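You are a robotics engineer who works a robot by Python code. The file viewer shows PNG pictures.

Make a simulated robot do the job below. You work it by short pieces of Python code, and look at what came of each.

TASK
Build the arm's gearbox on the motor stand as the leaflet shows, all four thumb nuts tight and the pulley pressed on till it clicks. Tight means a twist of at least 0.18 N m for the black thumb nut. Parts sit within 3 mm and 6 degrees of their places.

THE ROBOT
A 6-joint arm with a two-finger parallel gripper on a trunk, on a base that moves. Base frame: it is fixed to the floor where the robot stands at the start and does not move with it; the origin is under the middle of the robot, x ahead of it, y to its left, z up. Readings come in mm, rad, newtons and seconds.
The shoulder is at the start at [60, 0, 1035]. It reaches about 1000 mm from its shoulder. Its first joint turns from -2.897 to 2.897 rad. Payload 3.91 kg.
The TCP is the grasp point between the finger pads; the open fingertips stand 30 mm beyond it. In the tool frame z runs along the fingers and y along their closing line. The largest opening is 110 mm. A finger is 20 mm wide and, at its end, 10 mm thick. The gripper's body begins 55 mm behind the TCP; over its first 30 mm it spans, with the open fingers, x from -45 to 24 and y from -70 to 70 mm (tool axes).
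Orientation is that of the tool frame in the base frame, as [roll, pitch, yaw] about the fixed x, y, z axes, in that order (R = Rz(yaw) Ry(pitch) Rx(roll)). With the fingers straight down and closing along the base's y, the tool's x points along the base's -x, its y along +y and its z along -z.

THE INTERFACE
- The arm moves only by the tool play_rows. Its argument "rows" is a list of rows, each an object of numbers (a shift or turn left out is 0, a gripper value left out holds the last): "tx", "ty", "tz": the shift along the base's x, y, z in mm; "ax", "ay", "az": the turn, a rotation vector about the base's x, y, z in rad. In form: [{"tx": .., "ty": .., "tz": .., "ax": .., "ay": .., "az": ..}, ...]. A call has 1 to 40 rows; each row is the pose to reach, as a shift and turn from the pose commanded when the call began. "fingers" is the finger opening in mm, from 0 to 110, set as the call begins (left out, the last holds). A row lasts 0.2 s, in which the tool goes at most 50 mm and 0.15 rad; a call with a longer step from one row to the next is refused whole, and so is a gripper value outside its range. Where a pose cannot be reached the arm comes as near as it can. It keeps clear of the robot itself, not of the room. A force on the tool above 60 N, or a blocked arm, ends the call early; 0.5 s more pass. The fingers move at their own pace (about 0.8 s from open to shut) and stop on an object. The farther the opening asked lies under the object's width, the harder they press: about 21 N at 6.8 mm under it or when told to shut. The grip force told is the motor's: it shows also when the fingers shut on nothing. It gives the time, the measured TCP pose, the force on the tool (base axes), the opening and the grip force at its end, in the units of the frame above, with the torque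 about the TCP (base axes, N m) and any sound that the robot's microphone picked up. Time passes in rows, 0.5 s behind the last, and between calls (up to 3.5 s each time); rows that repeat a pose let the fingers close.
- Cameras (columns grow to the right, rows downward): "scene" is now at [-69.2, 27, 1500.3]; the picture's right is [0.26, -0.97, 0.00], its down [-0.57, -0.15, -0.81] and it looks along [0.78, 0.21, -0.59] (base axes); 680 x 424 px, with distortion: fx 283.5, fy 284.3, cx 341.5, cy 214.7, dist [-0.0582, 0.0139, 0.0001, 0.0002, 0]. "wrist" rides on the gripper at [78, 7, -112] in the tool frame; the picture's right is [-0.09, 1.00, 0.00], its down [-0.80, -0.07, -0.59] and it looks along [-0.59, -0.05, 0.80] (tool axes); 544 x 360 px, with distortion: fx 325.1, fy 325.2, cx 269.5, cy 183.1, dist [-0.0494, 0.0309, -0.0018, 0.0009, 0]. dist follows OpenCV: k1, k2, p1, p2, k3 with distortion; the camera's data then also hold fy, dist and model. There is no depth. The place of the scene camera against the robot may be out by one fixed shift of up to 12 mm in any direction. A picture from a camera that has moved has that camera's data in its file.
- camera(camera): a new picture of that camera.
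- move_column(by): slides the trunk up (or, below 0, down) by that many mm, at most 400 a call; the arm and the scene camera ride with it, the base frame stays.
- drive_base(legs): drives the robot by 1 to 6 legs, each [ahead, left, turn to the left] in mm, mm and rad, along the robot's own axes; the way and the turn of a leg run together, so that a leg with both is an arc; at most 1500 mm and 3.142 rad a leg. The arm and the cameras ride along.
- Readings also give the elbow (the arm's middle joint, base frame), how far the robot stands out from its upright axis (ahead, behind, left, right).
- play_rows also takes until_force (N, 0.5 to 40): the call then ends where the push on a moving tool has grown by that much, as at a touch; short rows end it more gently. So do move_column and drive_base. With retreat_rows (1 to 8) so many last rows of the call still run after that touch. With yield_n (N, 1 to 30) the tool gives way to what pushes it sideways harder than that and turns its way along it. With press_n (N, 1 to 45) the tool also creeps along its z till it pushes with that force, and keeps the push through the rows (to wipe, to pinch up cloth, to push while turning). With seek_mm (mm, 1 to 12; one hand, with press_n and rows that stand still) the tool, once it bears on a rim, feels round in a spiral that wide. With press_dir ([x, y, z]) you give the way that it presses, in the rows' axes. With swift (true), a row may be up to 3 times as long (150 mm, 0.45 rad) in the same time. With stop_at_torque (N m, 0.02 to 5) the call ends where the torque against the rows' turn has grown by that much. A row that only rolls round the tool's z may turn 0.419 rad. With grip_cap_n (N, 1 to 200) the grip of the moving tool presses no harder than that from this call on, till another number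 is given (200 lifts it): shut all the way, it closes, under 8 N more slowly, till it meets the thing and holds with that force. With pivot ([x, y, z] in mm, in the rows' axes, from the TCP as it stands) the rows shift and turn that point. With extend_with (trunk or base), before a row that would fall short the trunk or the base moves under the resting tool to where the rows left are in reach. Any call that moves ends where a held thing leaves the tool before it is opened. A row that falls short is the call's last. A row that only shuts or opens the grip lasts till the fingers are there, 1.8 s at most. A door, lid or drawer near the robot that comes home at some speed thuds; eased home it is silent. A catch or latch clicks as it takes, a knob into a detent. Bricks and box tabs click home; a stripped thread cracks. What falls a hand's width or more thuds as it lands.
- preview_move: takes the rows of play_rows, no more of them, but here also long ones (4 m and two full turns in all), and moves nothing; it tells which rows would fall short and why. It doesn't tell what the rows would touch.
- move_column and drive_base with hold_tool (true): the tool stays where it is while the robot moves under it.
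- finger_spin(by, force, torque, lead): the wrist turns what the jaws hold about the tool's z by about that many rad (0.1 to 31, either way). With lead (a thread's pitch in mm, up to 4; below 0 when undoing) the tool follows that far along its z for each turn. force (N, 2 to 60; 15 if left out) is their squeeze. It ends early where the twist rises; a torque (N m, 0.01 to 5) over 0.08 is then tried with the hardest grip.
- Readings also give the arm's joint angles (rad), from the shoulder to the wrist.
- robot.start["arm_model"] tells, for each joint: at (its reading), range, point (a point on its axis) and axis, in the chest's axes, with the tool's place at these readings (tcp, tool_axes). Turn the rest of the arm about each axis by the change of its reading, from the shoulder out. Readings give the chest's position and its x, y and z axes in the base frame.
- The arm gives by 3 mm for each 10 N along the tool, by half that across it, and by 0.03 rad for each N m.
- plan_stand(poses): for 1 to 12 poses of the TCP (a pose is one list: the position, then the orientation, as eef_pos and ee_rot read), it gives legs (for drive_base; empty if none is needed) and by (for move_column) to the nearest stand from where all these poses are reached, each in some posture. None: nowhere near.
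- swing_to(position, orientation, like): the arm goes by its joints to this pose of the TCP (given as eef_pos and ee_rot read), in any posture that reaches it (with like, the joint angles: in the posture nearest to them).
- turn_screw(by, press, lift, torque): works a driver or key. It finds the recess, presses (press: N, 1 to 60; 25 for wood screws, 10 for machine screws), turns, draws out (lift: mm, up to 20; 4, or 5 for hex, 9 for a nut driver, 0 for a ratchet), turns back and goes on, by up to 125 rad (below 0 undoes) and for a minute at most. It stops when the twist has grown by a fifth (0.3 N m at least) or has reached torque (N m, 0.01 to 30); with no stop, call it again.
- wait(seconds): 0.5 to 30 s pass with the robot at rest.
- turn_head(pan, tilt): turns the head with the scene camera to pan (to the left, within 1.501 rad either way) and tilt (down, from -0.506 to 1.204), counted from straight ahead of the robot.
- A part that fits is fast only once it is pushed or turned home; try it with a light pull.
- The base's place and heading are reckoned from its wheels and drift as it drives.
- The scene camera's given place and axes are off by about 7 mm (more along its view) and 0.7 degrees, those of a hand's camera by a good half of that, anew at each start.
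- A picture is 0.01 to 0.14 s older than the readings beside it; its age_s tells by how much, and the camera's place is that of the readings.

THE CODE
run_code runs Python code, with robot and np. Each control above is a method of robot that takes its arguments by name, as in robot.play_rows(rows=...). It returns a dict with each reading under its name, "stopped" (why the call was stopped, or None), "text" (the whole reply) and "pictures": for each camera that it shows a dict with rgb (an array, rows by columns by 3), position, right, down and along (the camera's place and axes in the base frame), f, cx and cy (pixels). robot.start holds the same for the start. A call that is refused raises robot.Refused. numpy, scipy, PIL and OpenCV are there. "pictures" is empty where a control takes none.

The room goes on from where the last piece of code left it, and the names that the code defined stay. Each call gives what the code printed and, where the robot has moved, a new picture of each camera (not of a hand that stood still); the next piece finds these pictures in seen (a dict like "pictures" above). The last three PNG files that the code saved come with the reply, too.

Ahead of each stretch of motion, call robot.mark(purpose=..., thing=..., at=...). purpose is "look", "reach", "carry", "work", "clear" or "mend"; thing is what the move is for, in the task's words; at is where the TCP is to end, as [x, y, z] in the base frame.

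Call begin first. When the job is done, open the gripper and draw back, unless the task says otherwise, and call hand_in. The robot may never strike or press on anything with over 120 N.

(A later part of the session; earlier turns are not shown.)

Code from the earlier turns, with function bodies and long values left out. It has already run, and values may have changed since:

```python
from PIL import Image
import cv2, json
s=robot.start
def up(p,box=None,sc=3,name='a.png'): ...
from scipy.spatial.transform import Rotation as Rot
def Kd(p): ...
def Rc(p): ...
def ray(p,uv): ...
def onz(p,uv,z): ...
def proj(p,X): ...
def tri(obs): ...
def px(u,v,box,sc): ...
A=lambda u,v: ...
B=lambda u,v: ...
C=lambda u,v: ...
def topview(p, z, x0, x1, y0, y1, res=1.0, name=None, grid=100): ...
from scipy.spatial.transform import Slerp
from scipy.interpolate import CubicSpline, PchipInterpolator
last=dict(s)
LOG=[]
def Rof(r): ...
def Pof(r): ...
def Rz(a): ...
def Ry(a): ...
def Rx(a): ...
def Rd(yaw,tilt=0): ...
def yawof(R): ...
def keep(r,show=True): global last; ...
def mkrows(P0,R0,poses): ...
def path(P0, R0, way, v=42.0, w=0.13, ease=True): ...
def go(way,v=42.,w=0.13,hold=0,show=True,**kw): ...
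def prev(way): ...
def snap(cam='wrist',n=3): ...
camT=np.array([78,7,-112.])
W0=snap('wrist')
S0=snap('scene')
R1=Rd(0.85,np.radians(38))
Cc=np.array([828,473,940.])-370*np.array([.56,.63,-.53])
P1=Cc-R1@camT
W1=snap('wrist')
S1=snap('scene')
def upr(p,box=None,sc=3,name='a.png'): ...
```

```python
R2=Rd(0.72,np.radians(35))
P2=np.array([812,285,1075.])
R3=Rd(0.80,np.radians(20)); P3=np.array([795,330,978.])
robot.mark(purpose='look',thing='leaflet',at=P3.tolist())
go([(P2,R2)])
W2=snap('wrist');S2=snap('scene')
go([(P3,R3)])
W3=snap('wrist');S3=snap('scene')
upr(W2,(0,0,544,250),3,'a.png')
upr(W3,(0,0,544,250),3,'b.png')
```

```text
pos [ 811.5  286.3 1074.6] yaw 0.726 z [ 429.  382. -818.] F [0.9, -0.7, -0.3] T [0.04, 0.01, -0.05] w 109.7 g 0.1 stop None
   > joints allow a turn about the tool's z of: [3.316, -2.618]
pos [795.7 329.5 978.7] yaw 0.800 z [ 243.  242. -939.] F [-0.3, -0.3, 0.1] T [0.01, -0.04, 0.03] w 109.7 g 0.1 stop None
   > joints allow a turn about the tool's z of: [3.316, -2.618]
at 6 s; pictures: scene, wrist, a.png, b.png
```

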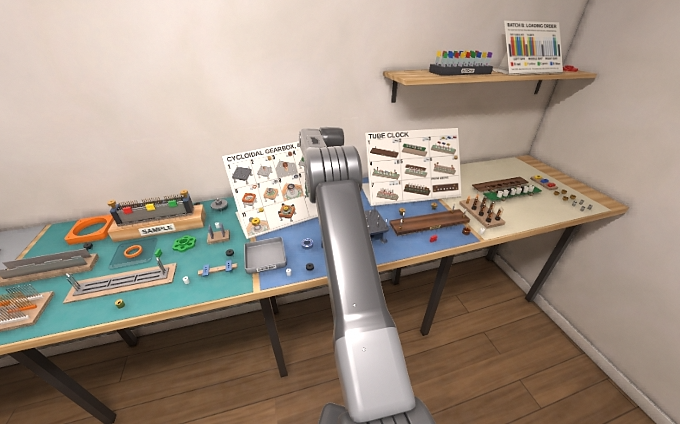

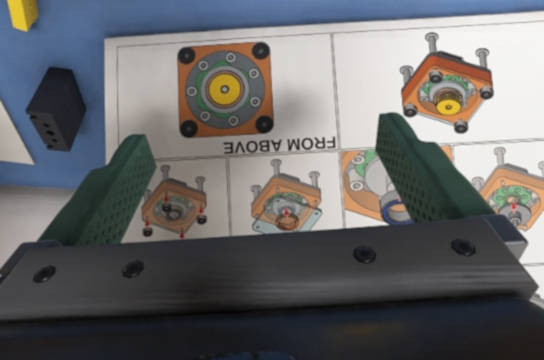

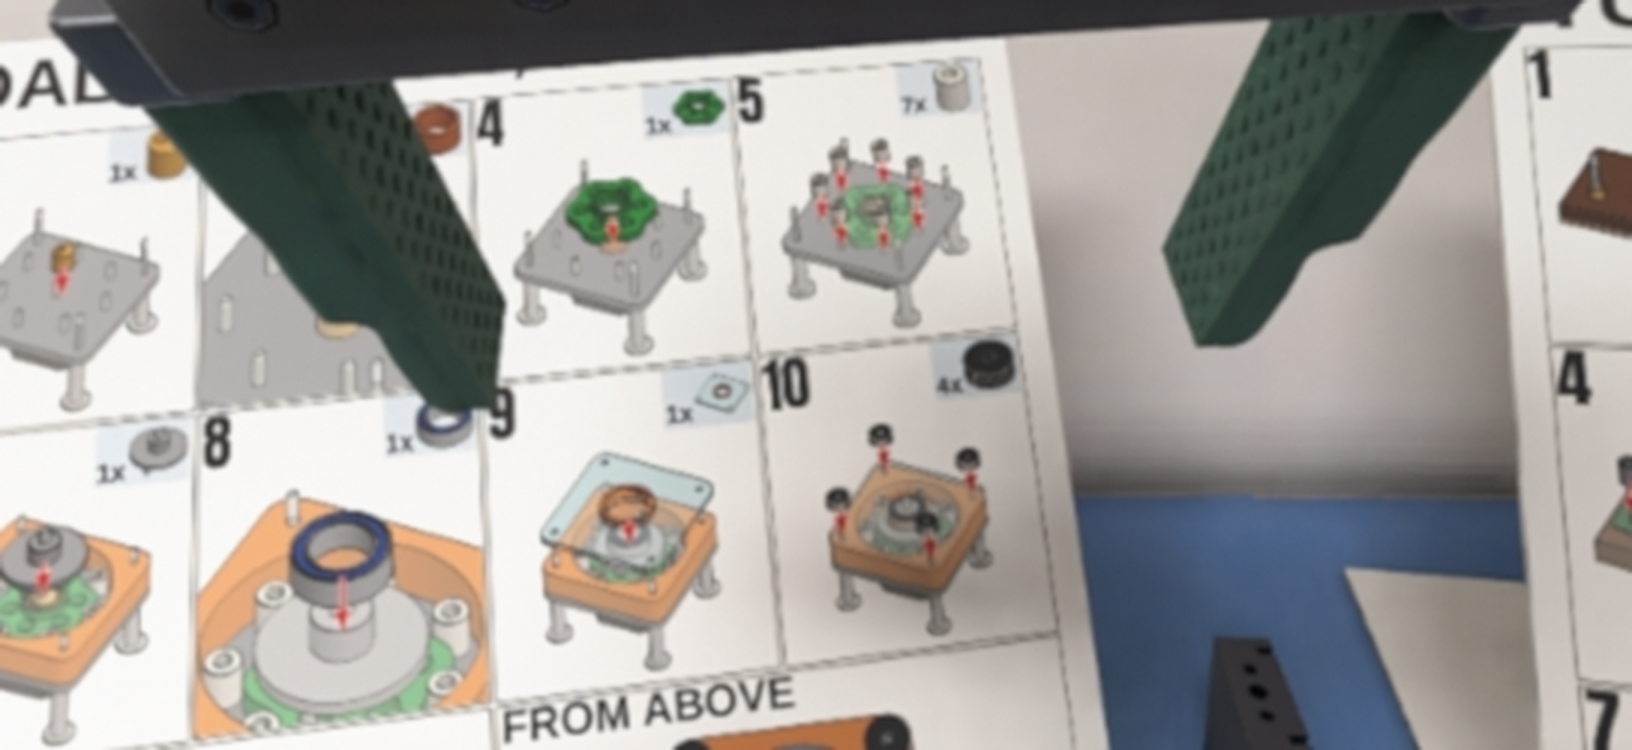

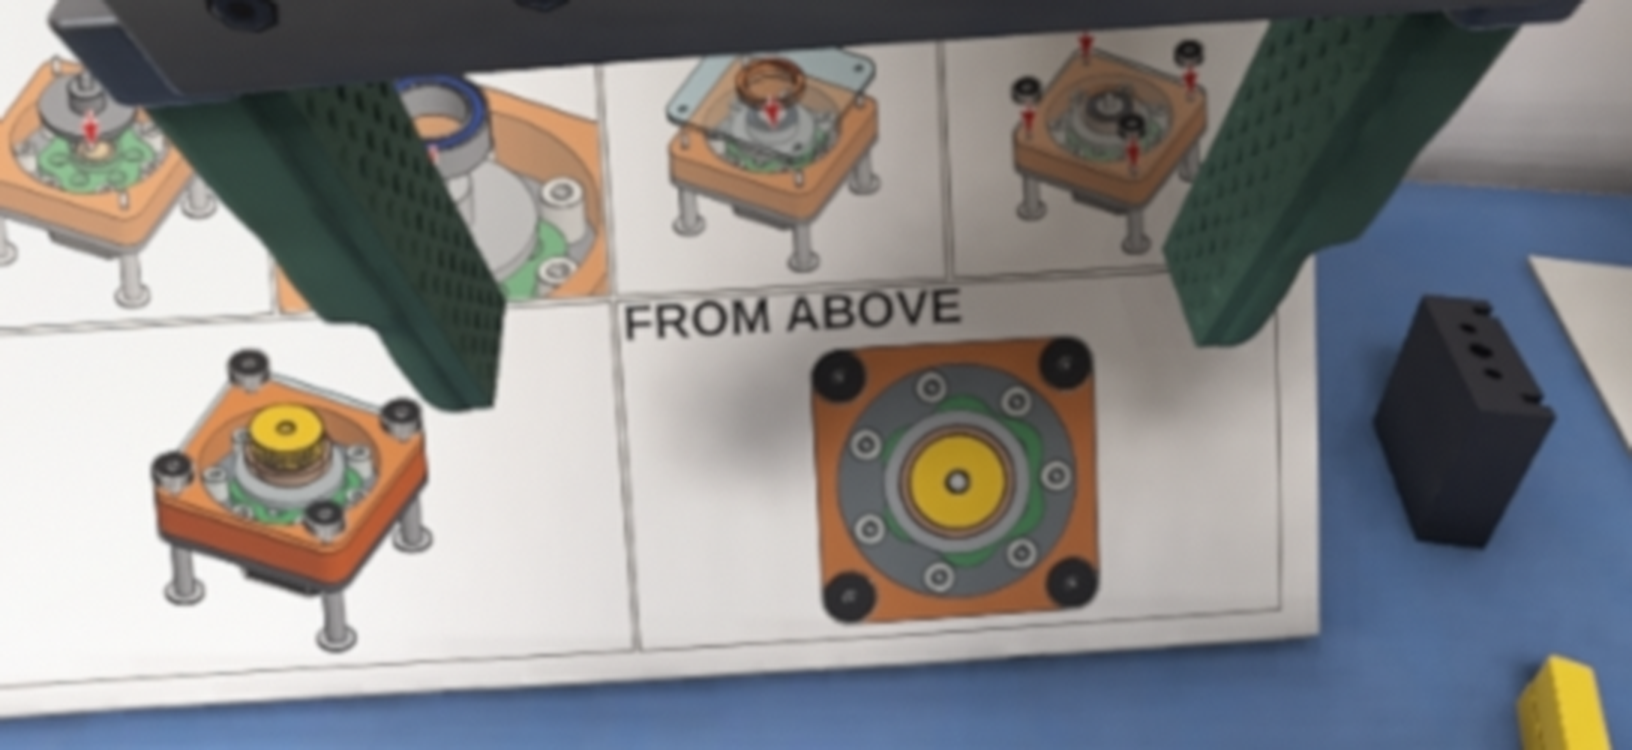

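```python
def undist(p):
    K,d=Kd(p); return cv2.undistort(p['rgb'],K,d)
upr(W3,(165,30,290,150),10,'a.png')
upr(W2,(170,110,544,230),4.5,'b.png')
upr(W1,(150,110,400,215),6.5,'c.png')
```

```text
at 6 s; pictures: a.png, b.png, c.png
```

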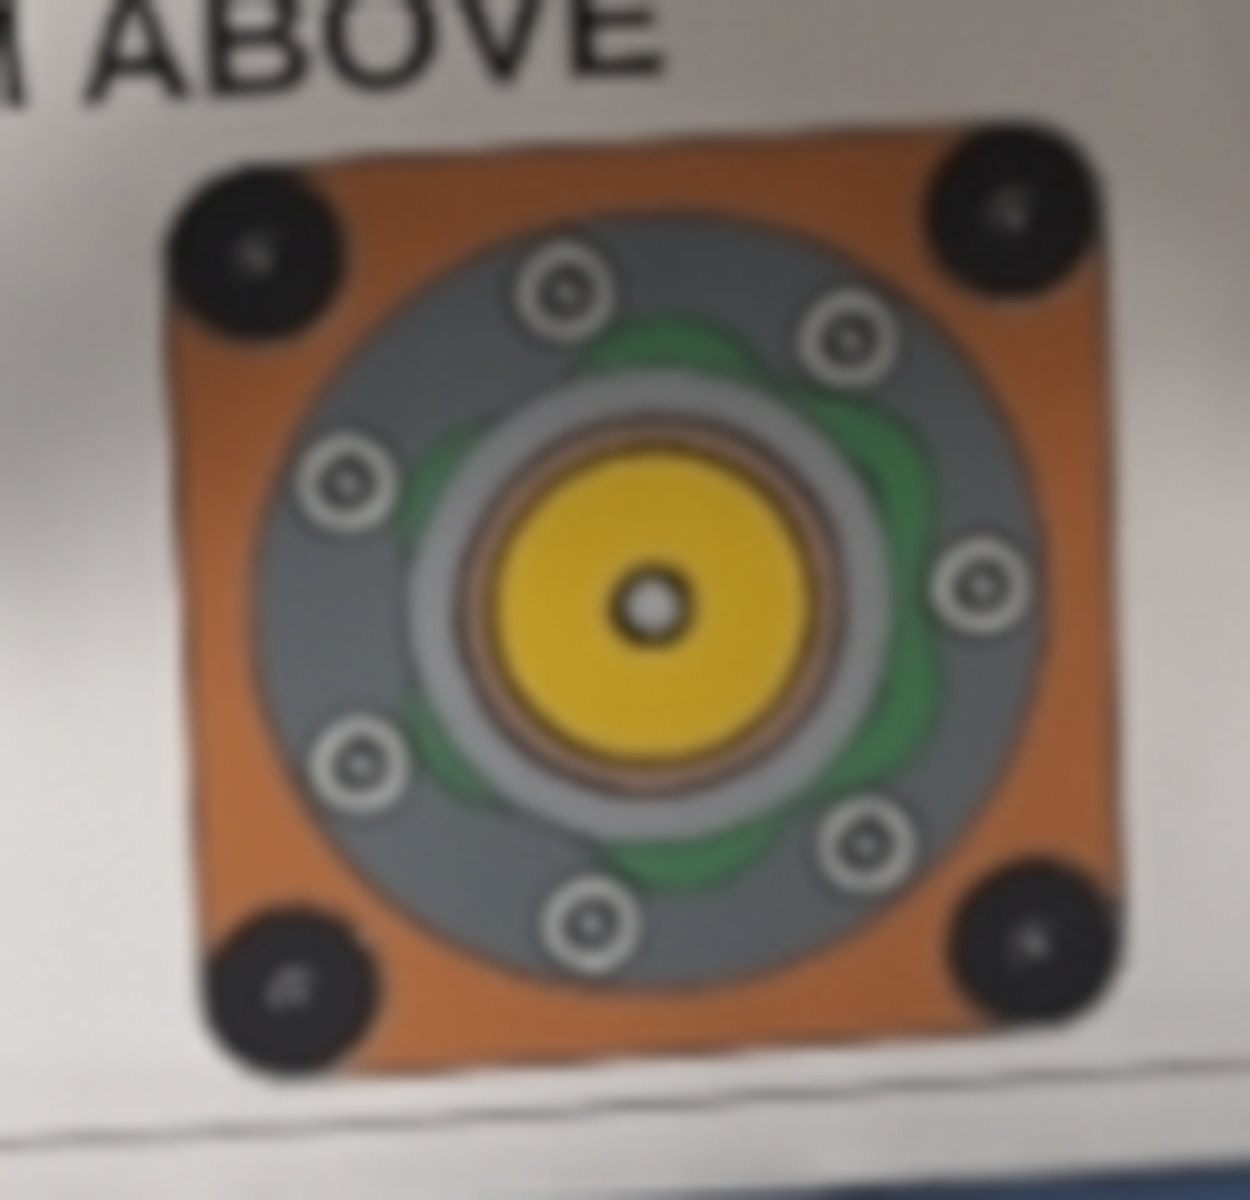

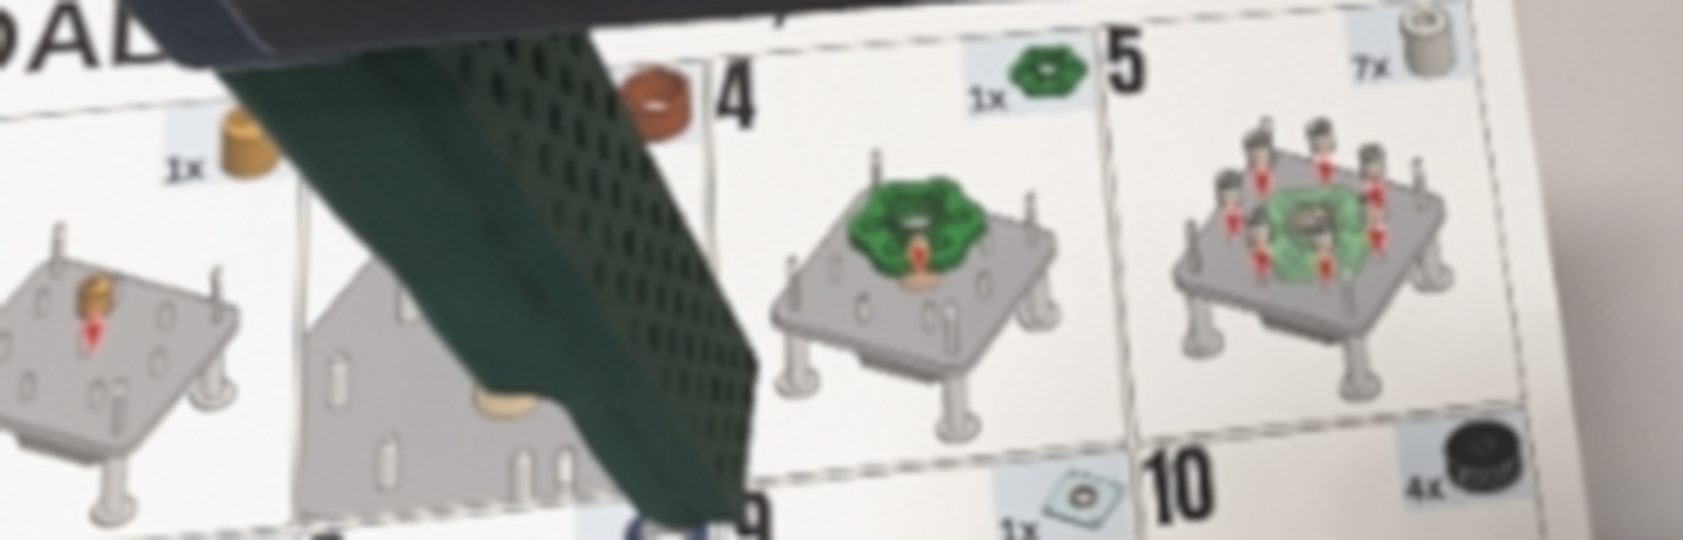

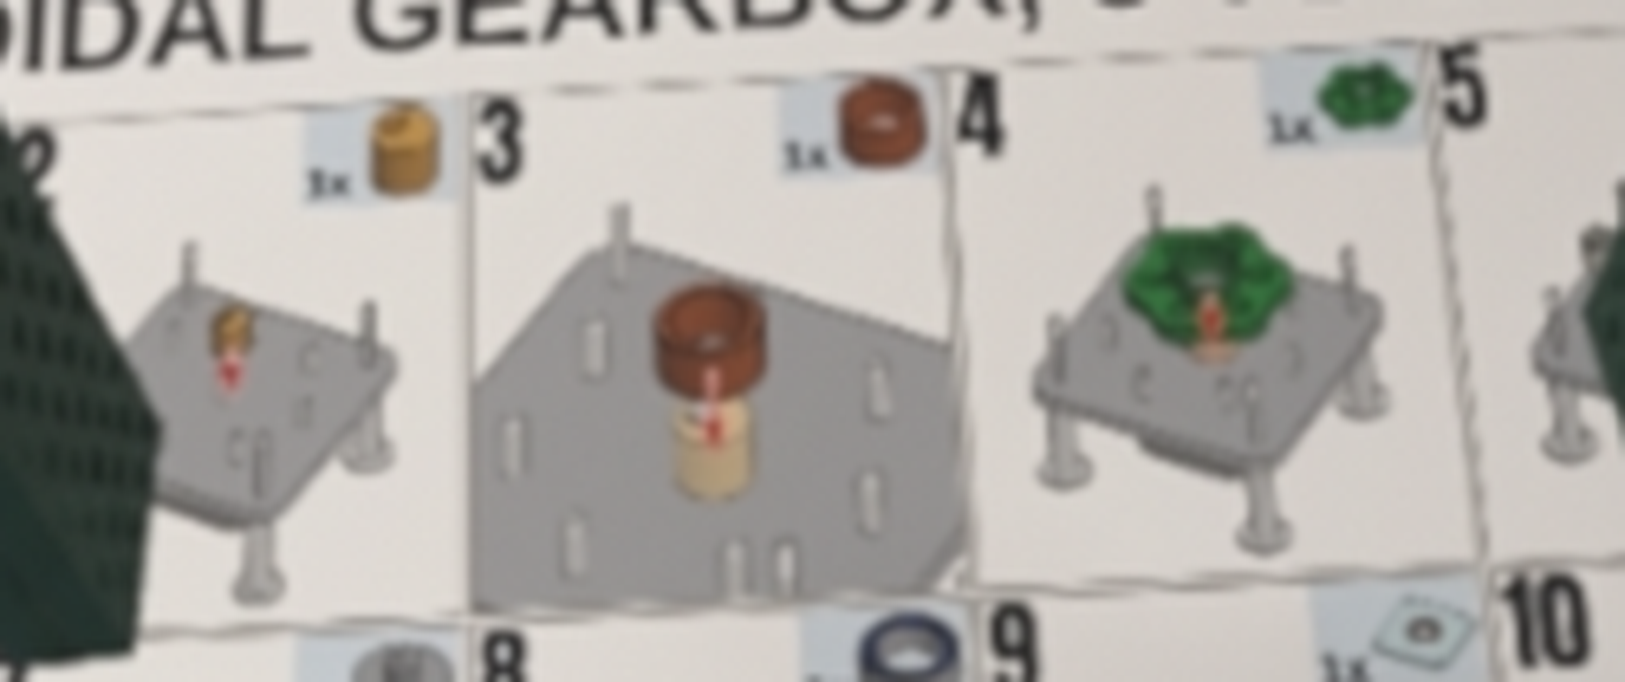

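```python
P4=np.array([727,109,985.]);R4=Rd(0.55)
robot.mark(purpose='look',thing='motor stand',at=P4.tolist())
go([(P4,R4)])
W4=snap('wrist');S4=snap('scene')
upr(W4,(120,0,420,240),5,'a.png')
```

```text
pos [727.2 110.5 985.2] yaw 0.553 z [    1.     2. -1000.] F [-0.9, -0.3, 0.6] T [-0.03, 0.0, -0.01] w 109.7 g 0.1 stop None
   > joints allow a turn about the tool's z of: [3.316, -2.618]
at 8 s; pictures: scene, wrist, a.png
```

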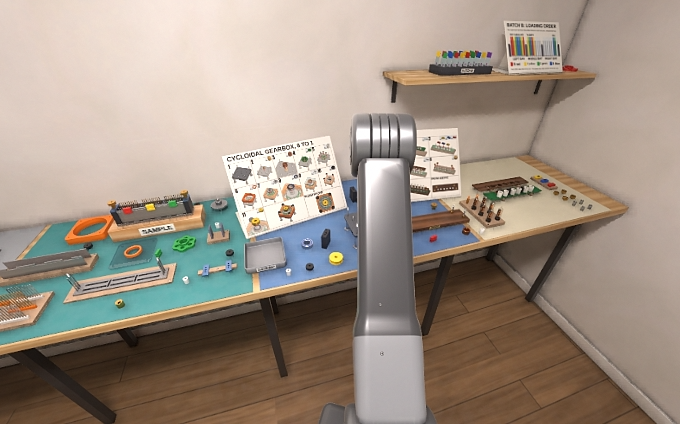

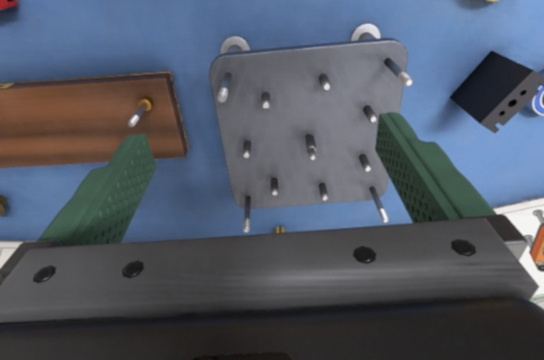

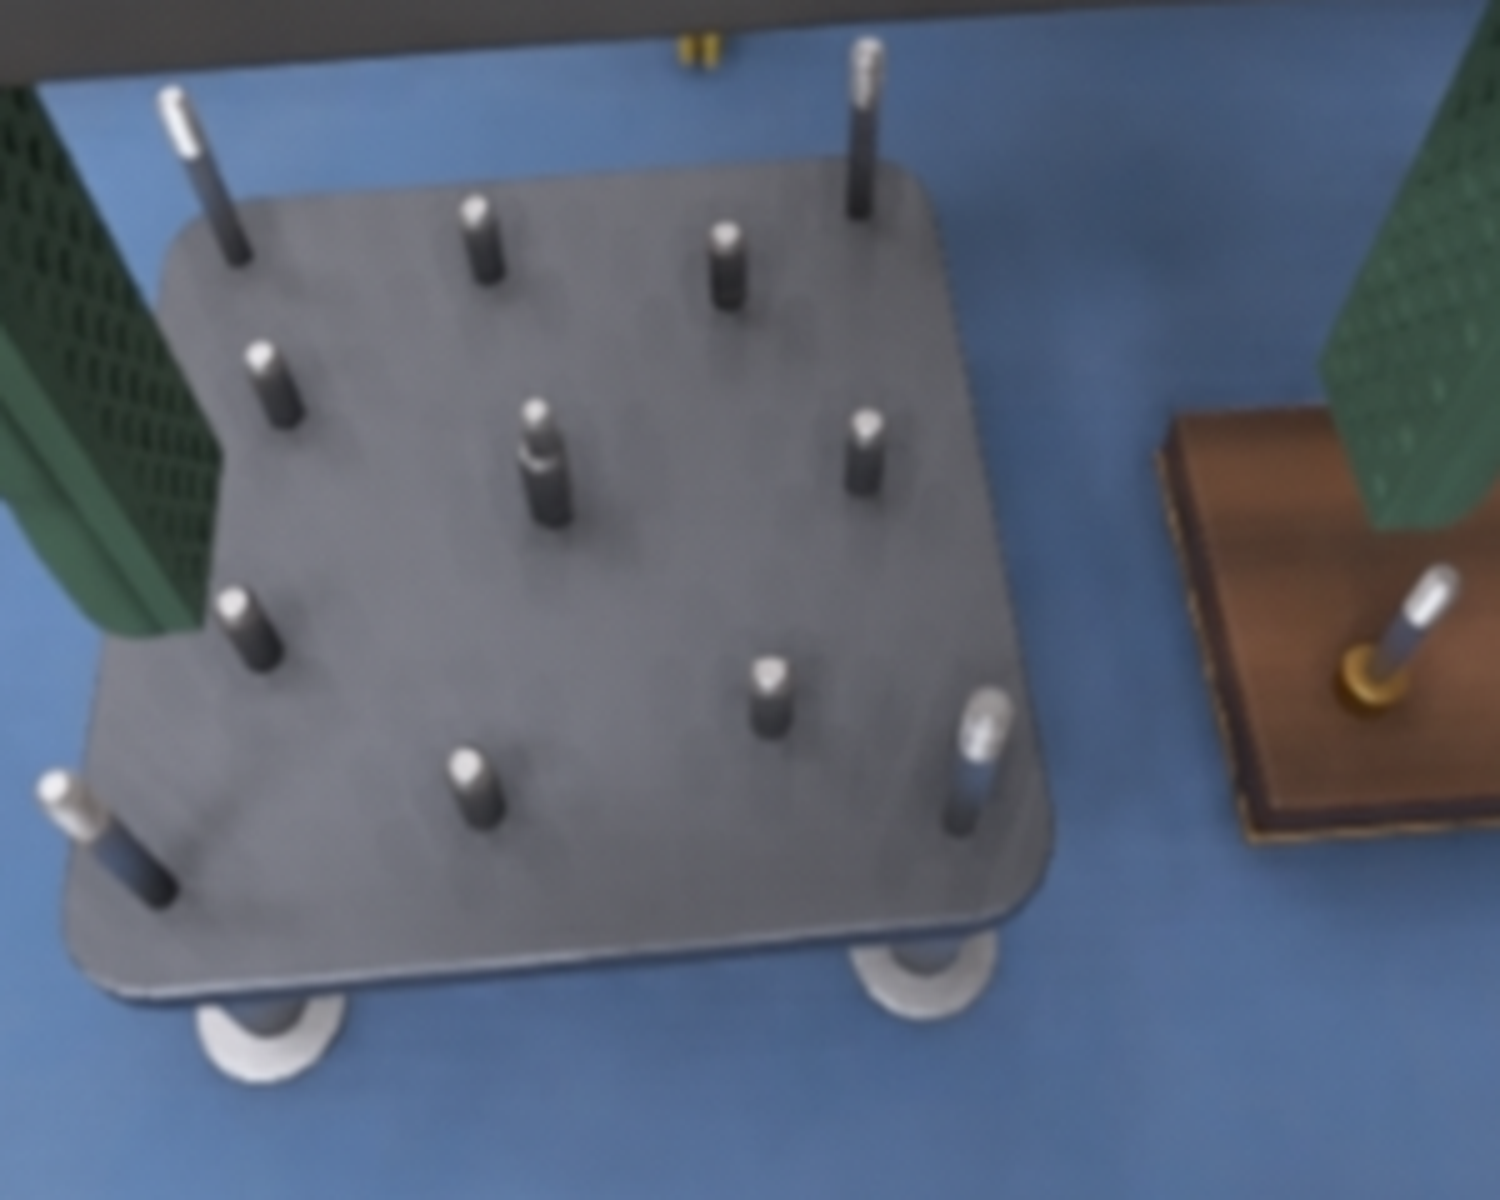

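```python
def fl(u,v,box,sc): # pixel in flipped crop -> original
    return (box[2]-(u+.5)/sc-.5, box[3]-(v+.5)/sc-.5)
F=lambda u,v:fl(u,v,(120,0,420,240),5)
tips4=[F(868,423),F(726,235),F(475,209),F(260,354),F(233,603),F(466,765),F(770,672)]
studs4=[F(868,52),F(171,100),F(56,788),F(990,707)]
shaft4=F(535,411)
upr(W0,(245,150,365,240),12,'a.png')
upr(W4,(290,120,335,170),22,'b.png')
```

```text
at 8 s; pictures: a.png, b.png
```

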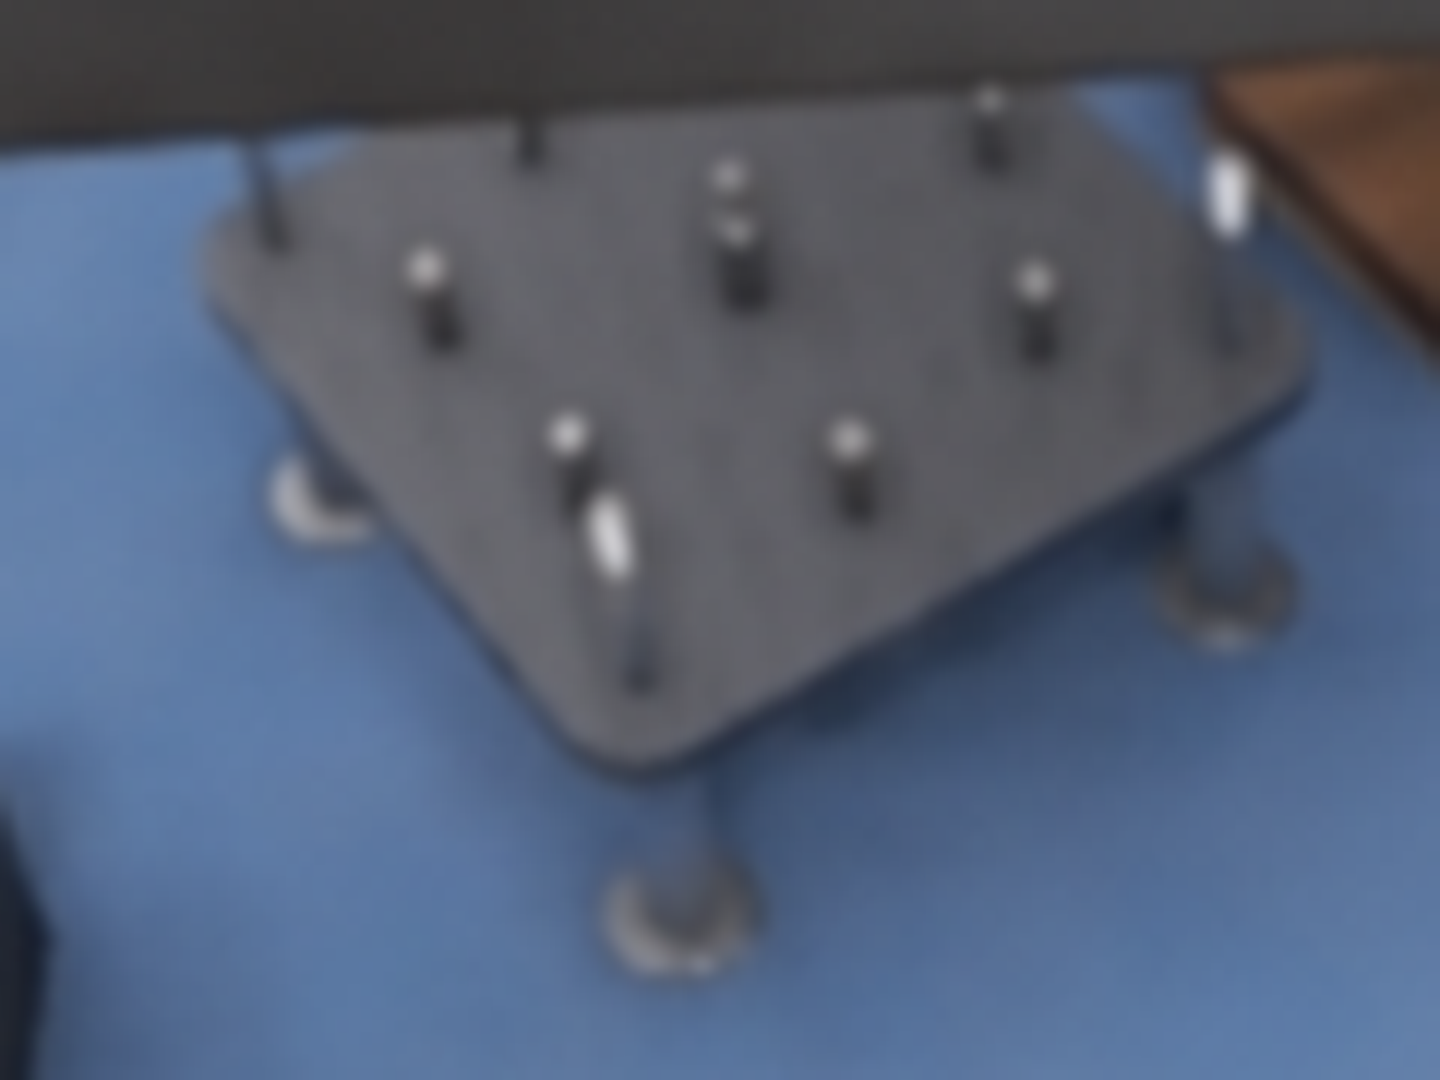

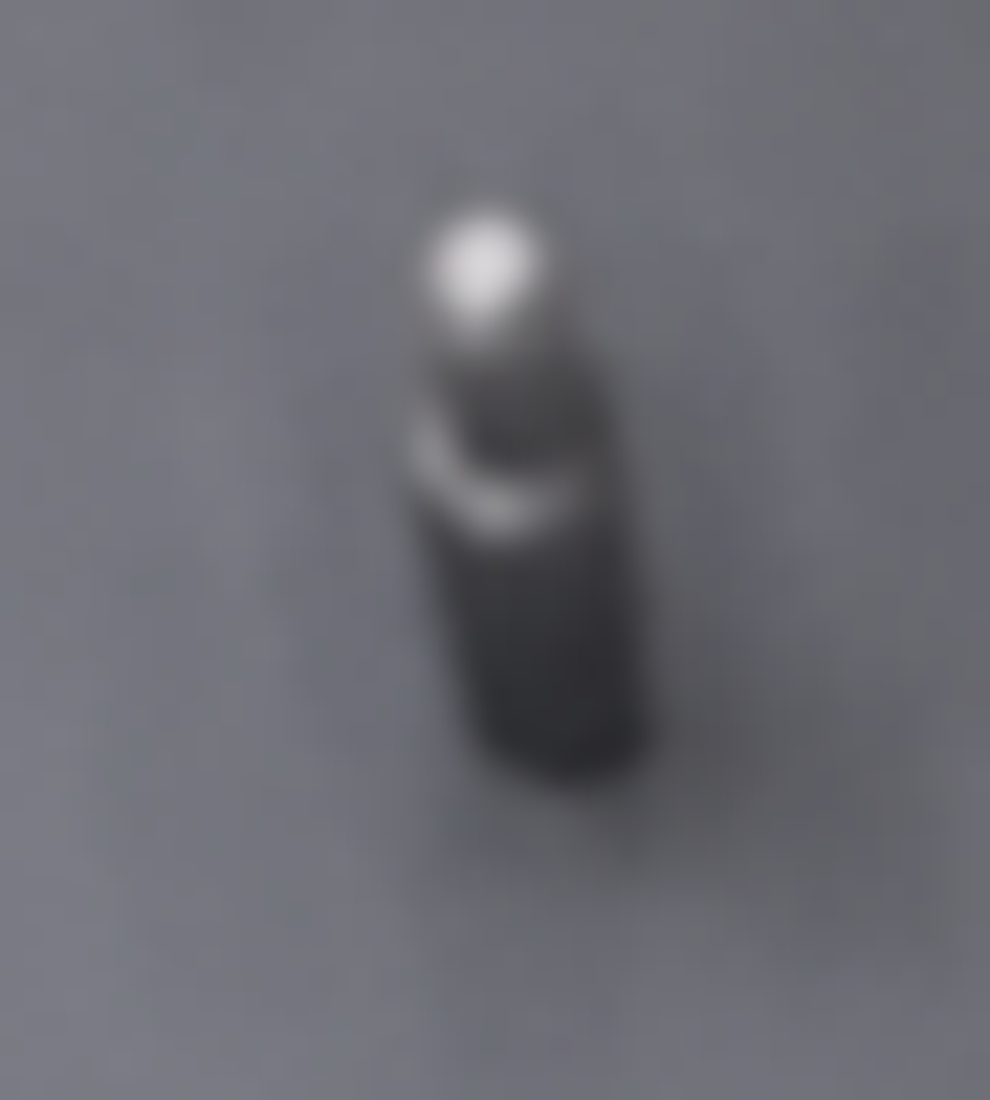

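```python
G=lambda u,v:fl(u,v,(245,150,365,240),12)
for n,a,b in [('p0',tips4[0],G(990,98)),('p3',tips4[3],G(425,268)),('p4',tips4[4],G(567,434)),('p5',tips4[5],G(849,438)),('p6',tips4[6],G(1036,280)),('shaft',shaft4,G(729,176)),('s2',studs4[2],G(606,510)),('s3',studs4[3],G(1228,165)),('s2 base',F(160,890),G(640,680)),('foot',F(270,1015),G(682,912)),('shaftbase',F(551,508),G(746,292))]:
    print(n,tri([(W4,a),(W0,b)]))
def camrel(p):
    return p['R'].T@(p['position']-p['P']), p['R'].T@Rc(p)
for p in [W0,W1,W2,W3,W4]:
    t,R=camrel(p);print(t,Rot.from_matrix(R).as_rotvec()*1000)
```

```text
p0 (array([773.61, 113.32, 892.9 ]), [array([-1.3, -2.3]), array([0.8, 0.6])])
p3 (array([741.62, 198.18, 897.29]), [array([-0.5, -1.8]), array([0.5, 0.6])])
p4 (array([707.84, 177.44, 896.71]), [array([-0.8, -1.8]), array([0.6, 0.5])])
p5 (array([703.36, 137.53, 896.61]), [array([-1.1, -1.8]), array([0.7, 0.4])])
p6 (array([732.06, 108.9 , 895.64]), [array([-1.3, -1.8]), array([0.7, 0.3])])
shaft (array([746.84, 152.56, 906.91]), [array([-0.8, -1.9]), array([0.6, 0.6])])
s2 (array([674.88, 169.7 , 919.11]), [array([-0.9, -2. ]), array([0.6, 0.5])])
s3 (array([731.46,  80.69, 917.52]), [array([-1.4, -1.3]), array([0.6, 0.2])])
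s2 base (array([674.94, 169.2 , 880.81]), [array([-1. , -1.8]), array([0.7, 0.4])])
foot (array([673.32, 168.05, 822.36]), [array([-0.3, -0.5]), array([0.2, 0.1])])
shaftbase (array([745.43, 151.93, 882.73]), [array([-0.7, -1.5]), array([0.5, 0.4])])
[  78.01    7.71 -110.82] [-480.52 -528.86 1597.72]
[  77.93    7.06 -111.82] [-484.37 -523.48 1596.86]
[  78.7     8.23 -113.51] [-481.76 -525.18 1594.81]
[  79.59    7.92 -110.96] [-480.09 -523.64 1597.93]
[  80.06    7.05 -111.76] [-480.55 -525.77 1595.68]
at 8 s; pictures: none, as the robot has not moved
```

```python
TH=0.548
NV=np.array([np.cos(TH),np.sin(TH)]);TV=np.array([-np.sin(TH),np.cos(TH)])
def nt(P): P=np.asarray(P);return np.stack([P[...,:2]@NV,P[...,:2]@TV],-1)
def xy(n,t): return n*NV+t*TV
def leg_to(x,y,h):
    bx,by,bh=last['robot x, y, heading']
    d=Rz(-bh)[:2,:2]@np.array([x-bx,y-by]);th=h-bh
    if abs(th)>1e-3: d=Rz(-th/2)[:2,:2]@d*(th/2)/np.sin(th/2)
    return [float(d[0]),float(d[1]),float(th)]
for n,uv,z in [('bush',(466,231),810),('r4',(482,230),810),('cam',(120,302),815),('disc',(184,243),810)]:
    P=onz(S0,uv,z);print(n,P,nt(P))
print(last['robot x, y, heading'])
L=leg_to(*xy(238,-20),TH);print(L)
robot.mark(purpose='reach',thing='eccentric cam',at=[245,790,900])
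keep(robot.drive_base(legs=[L],hold_tool=True));print(last['text'])
W5=snap('wrist');S5=snap('scene')
```

```text
bush [ 866.18 -224.62  810.  ] [ 622.33 -642.99]
r4 [ 888.68 -286.81  810.  ] [ 609.12 -707.8 ]
cam [248.55 789.53 815.  ] [623.48 544.43]
disc [526.3 785.9 810. ] [858.67 396.62]
[-1.2, 2.5, -0.004]
[237.936228807241, 43.43298223118717, 0.552]
pos [735.5 114.  986.1] yaw 0.558 z [   -4.     5. -1000.] F [-0.5, -0.4, 0.7] T [0.01, -0.01, -0.03] w 109.7 g 0.0 stop None
time: 13.2
eef_pos: [735.5, 114.0, 986.1]
ee_rot: [3.135, -0.001, -2.584]
wrist_force: [-0.5, -0.4, 0.7]
torque: [0.01, -0.01, -0.03]
width: 109.7
finger_force: 0.0
joint angles: [0.471, 0.548, 0.0, 1.592, 0.003, 1.002, -0.473]
elbow: [452.5, 155.0, 1427.6]
trunk travel left (down, up): [-450.0, 90.0]
robot x, y, heading: [225.4, 109.8, 0.555]
stands out: [525.0, 280.0, 280.0, 336.0]
chest position: [225.1, 107.4, 1034.9]
chest axes: [[0.8485, 0.5291, -0.0008], [-0.5291, 0.8485, 0.0007], [0.0011, -0.0002, 1.0]]
head pan, tilt: [0.258, 0.63]
at 13 s; pictures: scene, wrist
```

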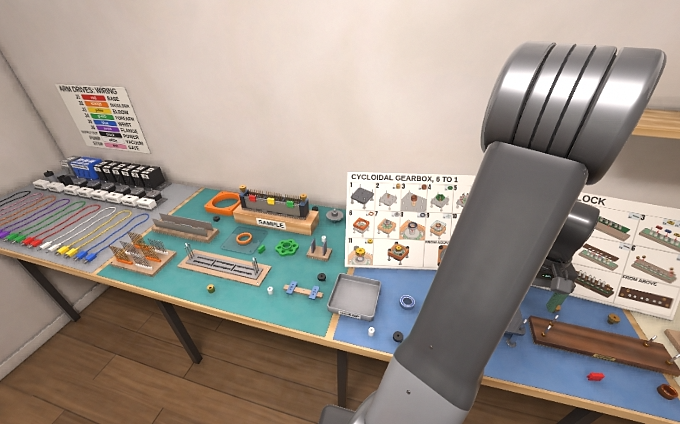

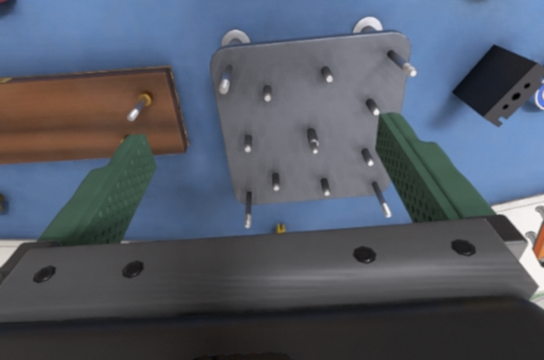

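```python
up(S5,(140,170,350,300),7.5,'a.png')
up(S5,(0,140,220,300),7,'b.png')
up(S5,(480,260,680,424),6,'c.png')
```

```text
at 13 s; pictures: a.png, b.png, c.png
```

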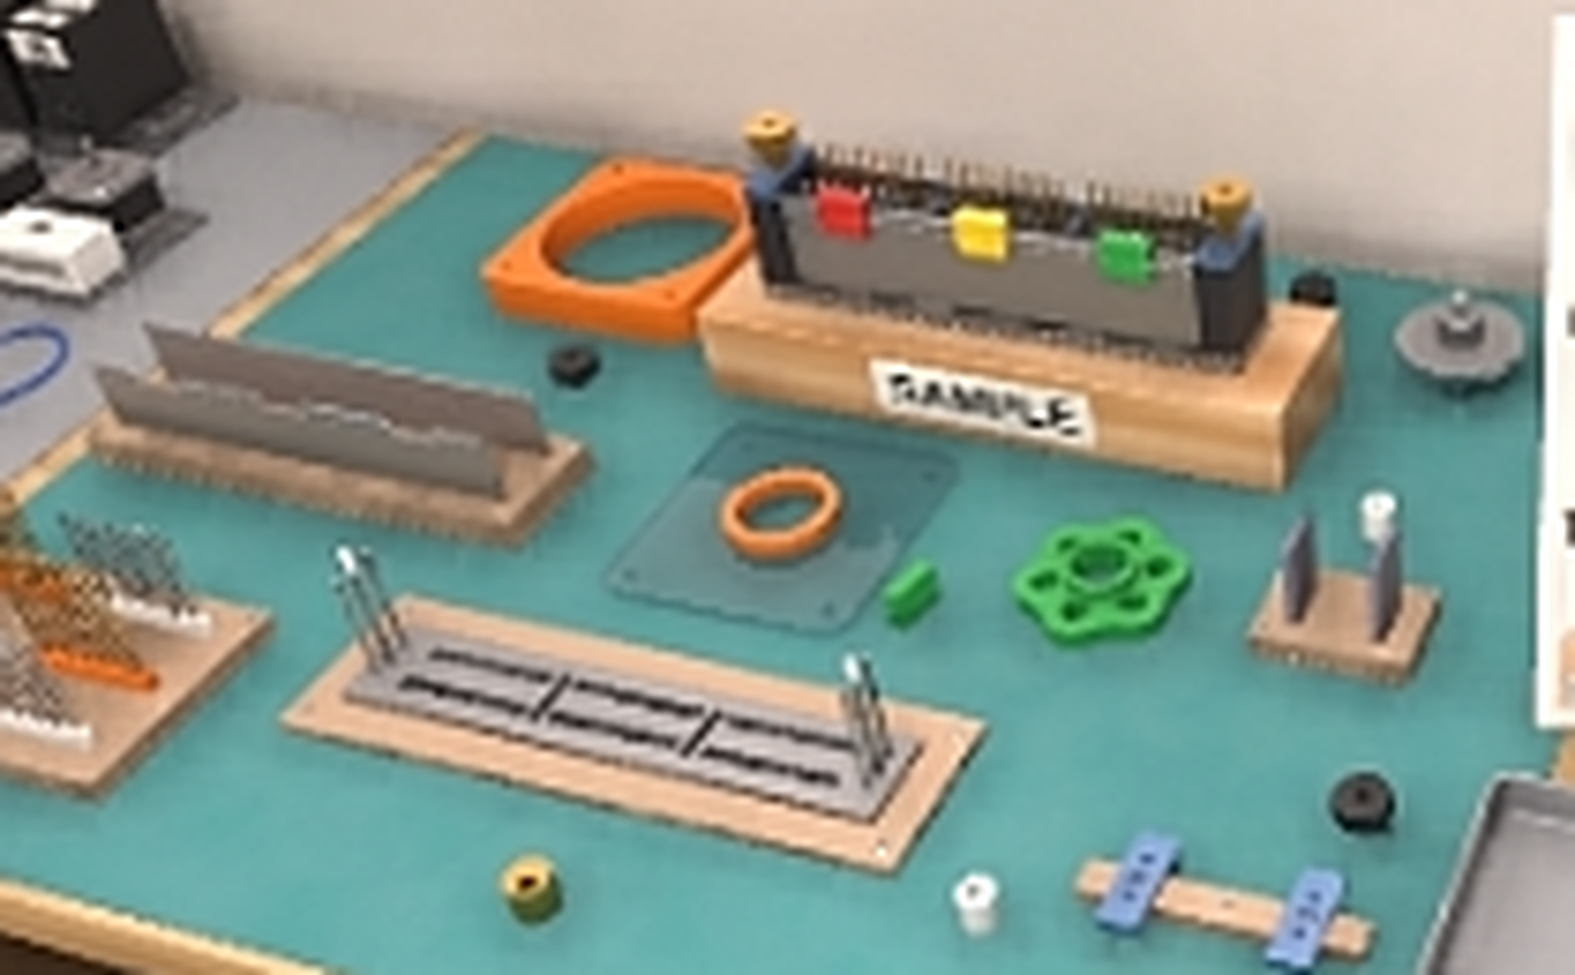

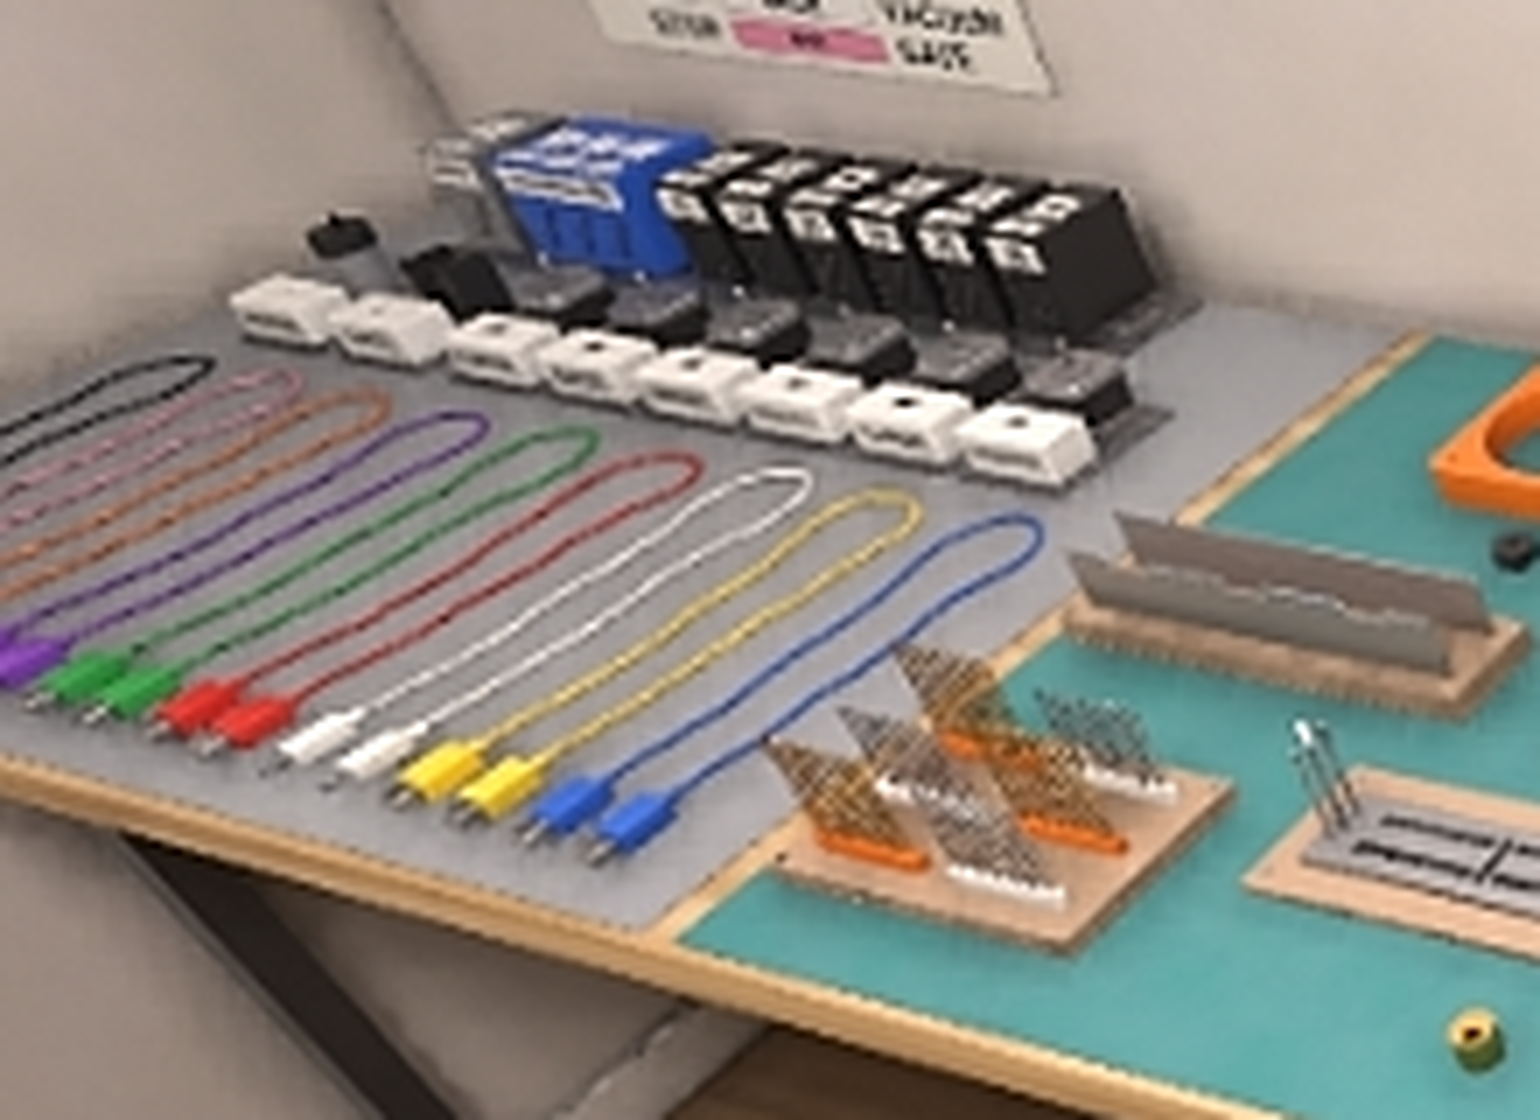

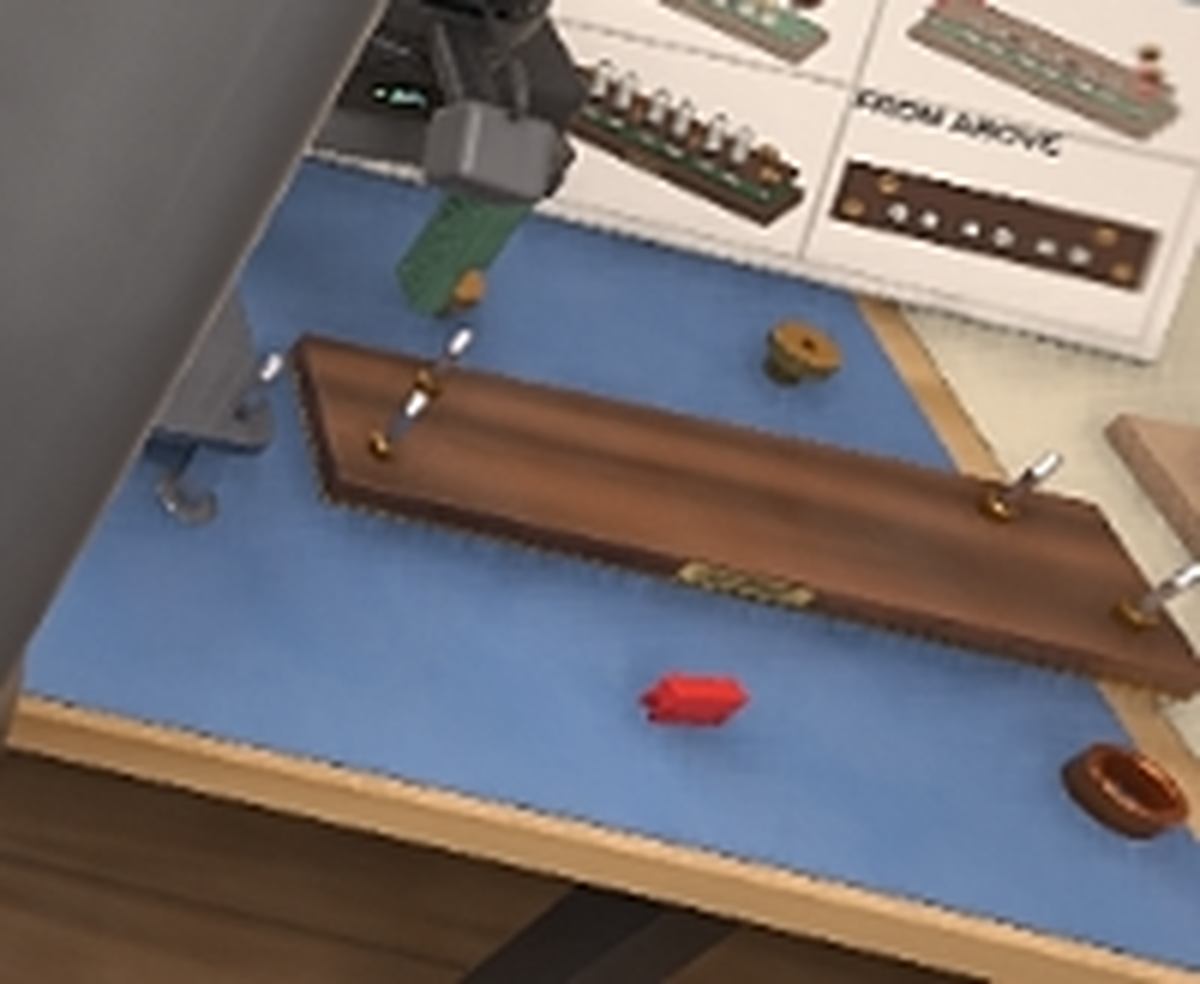

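```python
am=s['arm_model']
def fk(q):
    R=np.eye(3);t=np.zeros(3)
    for i in range(7):
        ax=np.array(am['axis'][i]);
        if np.linalg.norm(ax)<.5: continue
        ax=ax/np.linalg.norm(ax);p=np.array(am['point'][i]);Ri=Rot.from_rotvec(ax*(q[i]-am['at'][i])).as_matrix()
        t=t+R@(p-Ri@p);R=R@Ri
    return R@np.array(am['tcp'])+t, R@np.array(am['tool_axes']).T
for p in [W0,W1,W2,W3,W4]:
    P,R=fk(p['q']);P=P+[0,0,1034.5]
    t,Rr=camrel(p)
    print('eef-fk',p['P']-P,'rot',Rot.from_matrix(p['R']@R.T).as_rotvec()*1000,' cam in fk',R.T@(p['position']-P),Rot.from_matrix(R.T@Rc(p)).as_rotvec()*1000)
print(camrel(W5)[0],Rot.from_matrix(camrel(W5)[1]).as_rotvec()*1000)
print([ (S['position']) for S in [S0,S1,S2,S3,S4]])
r=robot.camera(camera='wrist');print(r['text']);print({k:v for k,v in r.items() if k not in('pictures','text')})
print({k:v for k,v in r['pictures']['wrist'].items() if k!='rgb'})
```

```text
eef-fk [-0.09  0.72 -0.12] rot [-0.85  3.53  0.76]  cam in fk [  77.71    8.46 -110.97] [-477.13 -526.61 1597.29]
eef-fk [ 1.77  1.19 -1.3 ] rot [-1.43 -0.58 -1.59]  cam in fk [  77.03    6.78 -109.56] [-482.18 -524.7  1596.68]
eef-fk [ 2.65  2.07 -1.25] rot [-0.45 -0.62 -0.81]  cam in fk [  76.69    8.16 -110.53] [-481.04 -526.21 1594.64]
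eef-fk [ 2.21  0.5  -1.38] rot [-0.63  2.44 -0.36]  cam in fk [  78.05    6.64 -109.18] [-479.   -521.4  1599.39]
eef-fk [ 2.57  1.45 -1.98] rot [ 0.14  3.25 -0.25]  cam in fk [  76.82    6.75 -109.99] [-479.65 -522.39 1596.97]
[  78.42    7.26 -111.18] [-480.26 -529.11 1595.3 ]
[array([ -69.2,   27. , 1500.3]), array([ -67.6,   27.9, 1500.3]), array([ -67. ,   27.8, 1500.4]), array([ -66.7,   28.3, 1500.4]), array([ -67. ,   27.3, 1500.3])]
taken
{'stopped': None, 'taken': ''}
{'position': array([ 665.6,   78.1, 1097.4]), 'right': array([-0.45,  0.89,  0.  ]), 'down': array([0.72, 0.36, 0.59]), 'along': array([ 0.53,  0.27, -0.8 ]), 'f': 325.1, 'cx': 269.5, 'cy': 183.1, 'fy': 325.2, 'dist': array([-0.05,  0.03, -0.  ,  0.  ,  0.  ]), 'model': 'radial', 'age_s': 0.116}
at 13 s; pictures: none, as the robot has not moved
```

```python
E=lambda u,v:px(u,v,(140,170),7.5)
for n,a,b in [('cam',B(598,710),E(528,880)),('r2',B(929,591),E(974,888)),('nut2',B(1150,458),E(1361,794)),('hubtip',A(112,468),E(1459,297)),('r3',A(105,625),E(1378,503))]:
    print(n,tri([(S0,a),(S5,b)]))
# commanded pose is tracked from here on
CP,CR=Pof(last),Rof(last)
def go(way,v=42.,w=0.13,hold=0,show=True,**kw):
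    global CP,CR
    ps=path(CP,CR,way,v,w); ps+= [ps[-1]]*hold
    assert len(ps)<=40,len(ps)
    r=robot.play_rows(rows=mkrows(CP,CR,ps),**kw)
    if r['stopped'] is None and not any(k in kw for k in('press_n','yield_n','seek_mm')): CP,CR=ps[-1][0].copy(),ps[-1][1].copy()
    else: CP,CR=Pof(r),Rof(r)
    keep(r,show)
    if show: print('   meas-cmd',Pof(r)-CP,np.round(Rot.from_matrix(Rof(r)@CR.T).as_rotvec()*1000))
    return r
_snap=snap
def snap(cam='wrist',n=3):
    p=_snap(cam,n);p['CP']=CP.copy();p['CR']=CR.copy();return p
def prev(way):
    r=robot.preview_move(rows=mkrows(CP,CR,[(np.array(p,float),R) for p,R in way])); print(r['text'])
def dirv(a): return np.array([np.cos(a),np.sin(a),0.])
cam0=onz(S5,E(528,880),825);print(cam0)
Pa=cam0-20*dirv(1.0);Pa[2]=925
prev([(Pa,Rd(1.0))])
```

```text
cam (array([239.91, 767.24, 834.07]), [array([1.1, 0.4]), array([-0.7, -0.8])])
r2 (array([370.94, 642.78, 831.93]), [array([0.8, 0.3]), array([-0.6, -0.6])])
nut2 (array([517.12, 578.27, 827.96]), [array([0.7, 0.2]), array([-0.6, -0.5])])
hubtip (array([740.99, 762.96, 877.81]), [array([0.3, 0.2]), array([-0.3, -0.3])])
r3 (array([648.98, 722.25, 819.46]), [array([0.4, 0.2]), array([-0.3, -0.3])])
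[241.58 772.02 825.  ]
every row is in reach
at 13 s; pictures: scene, wrist
```

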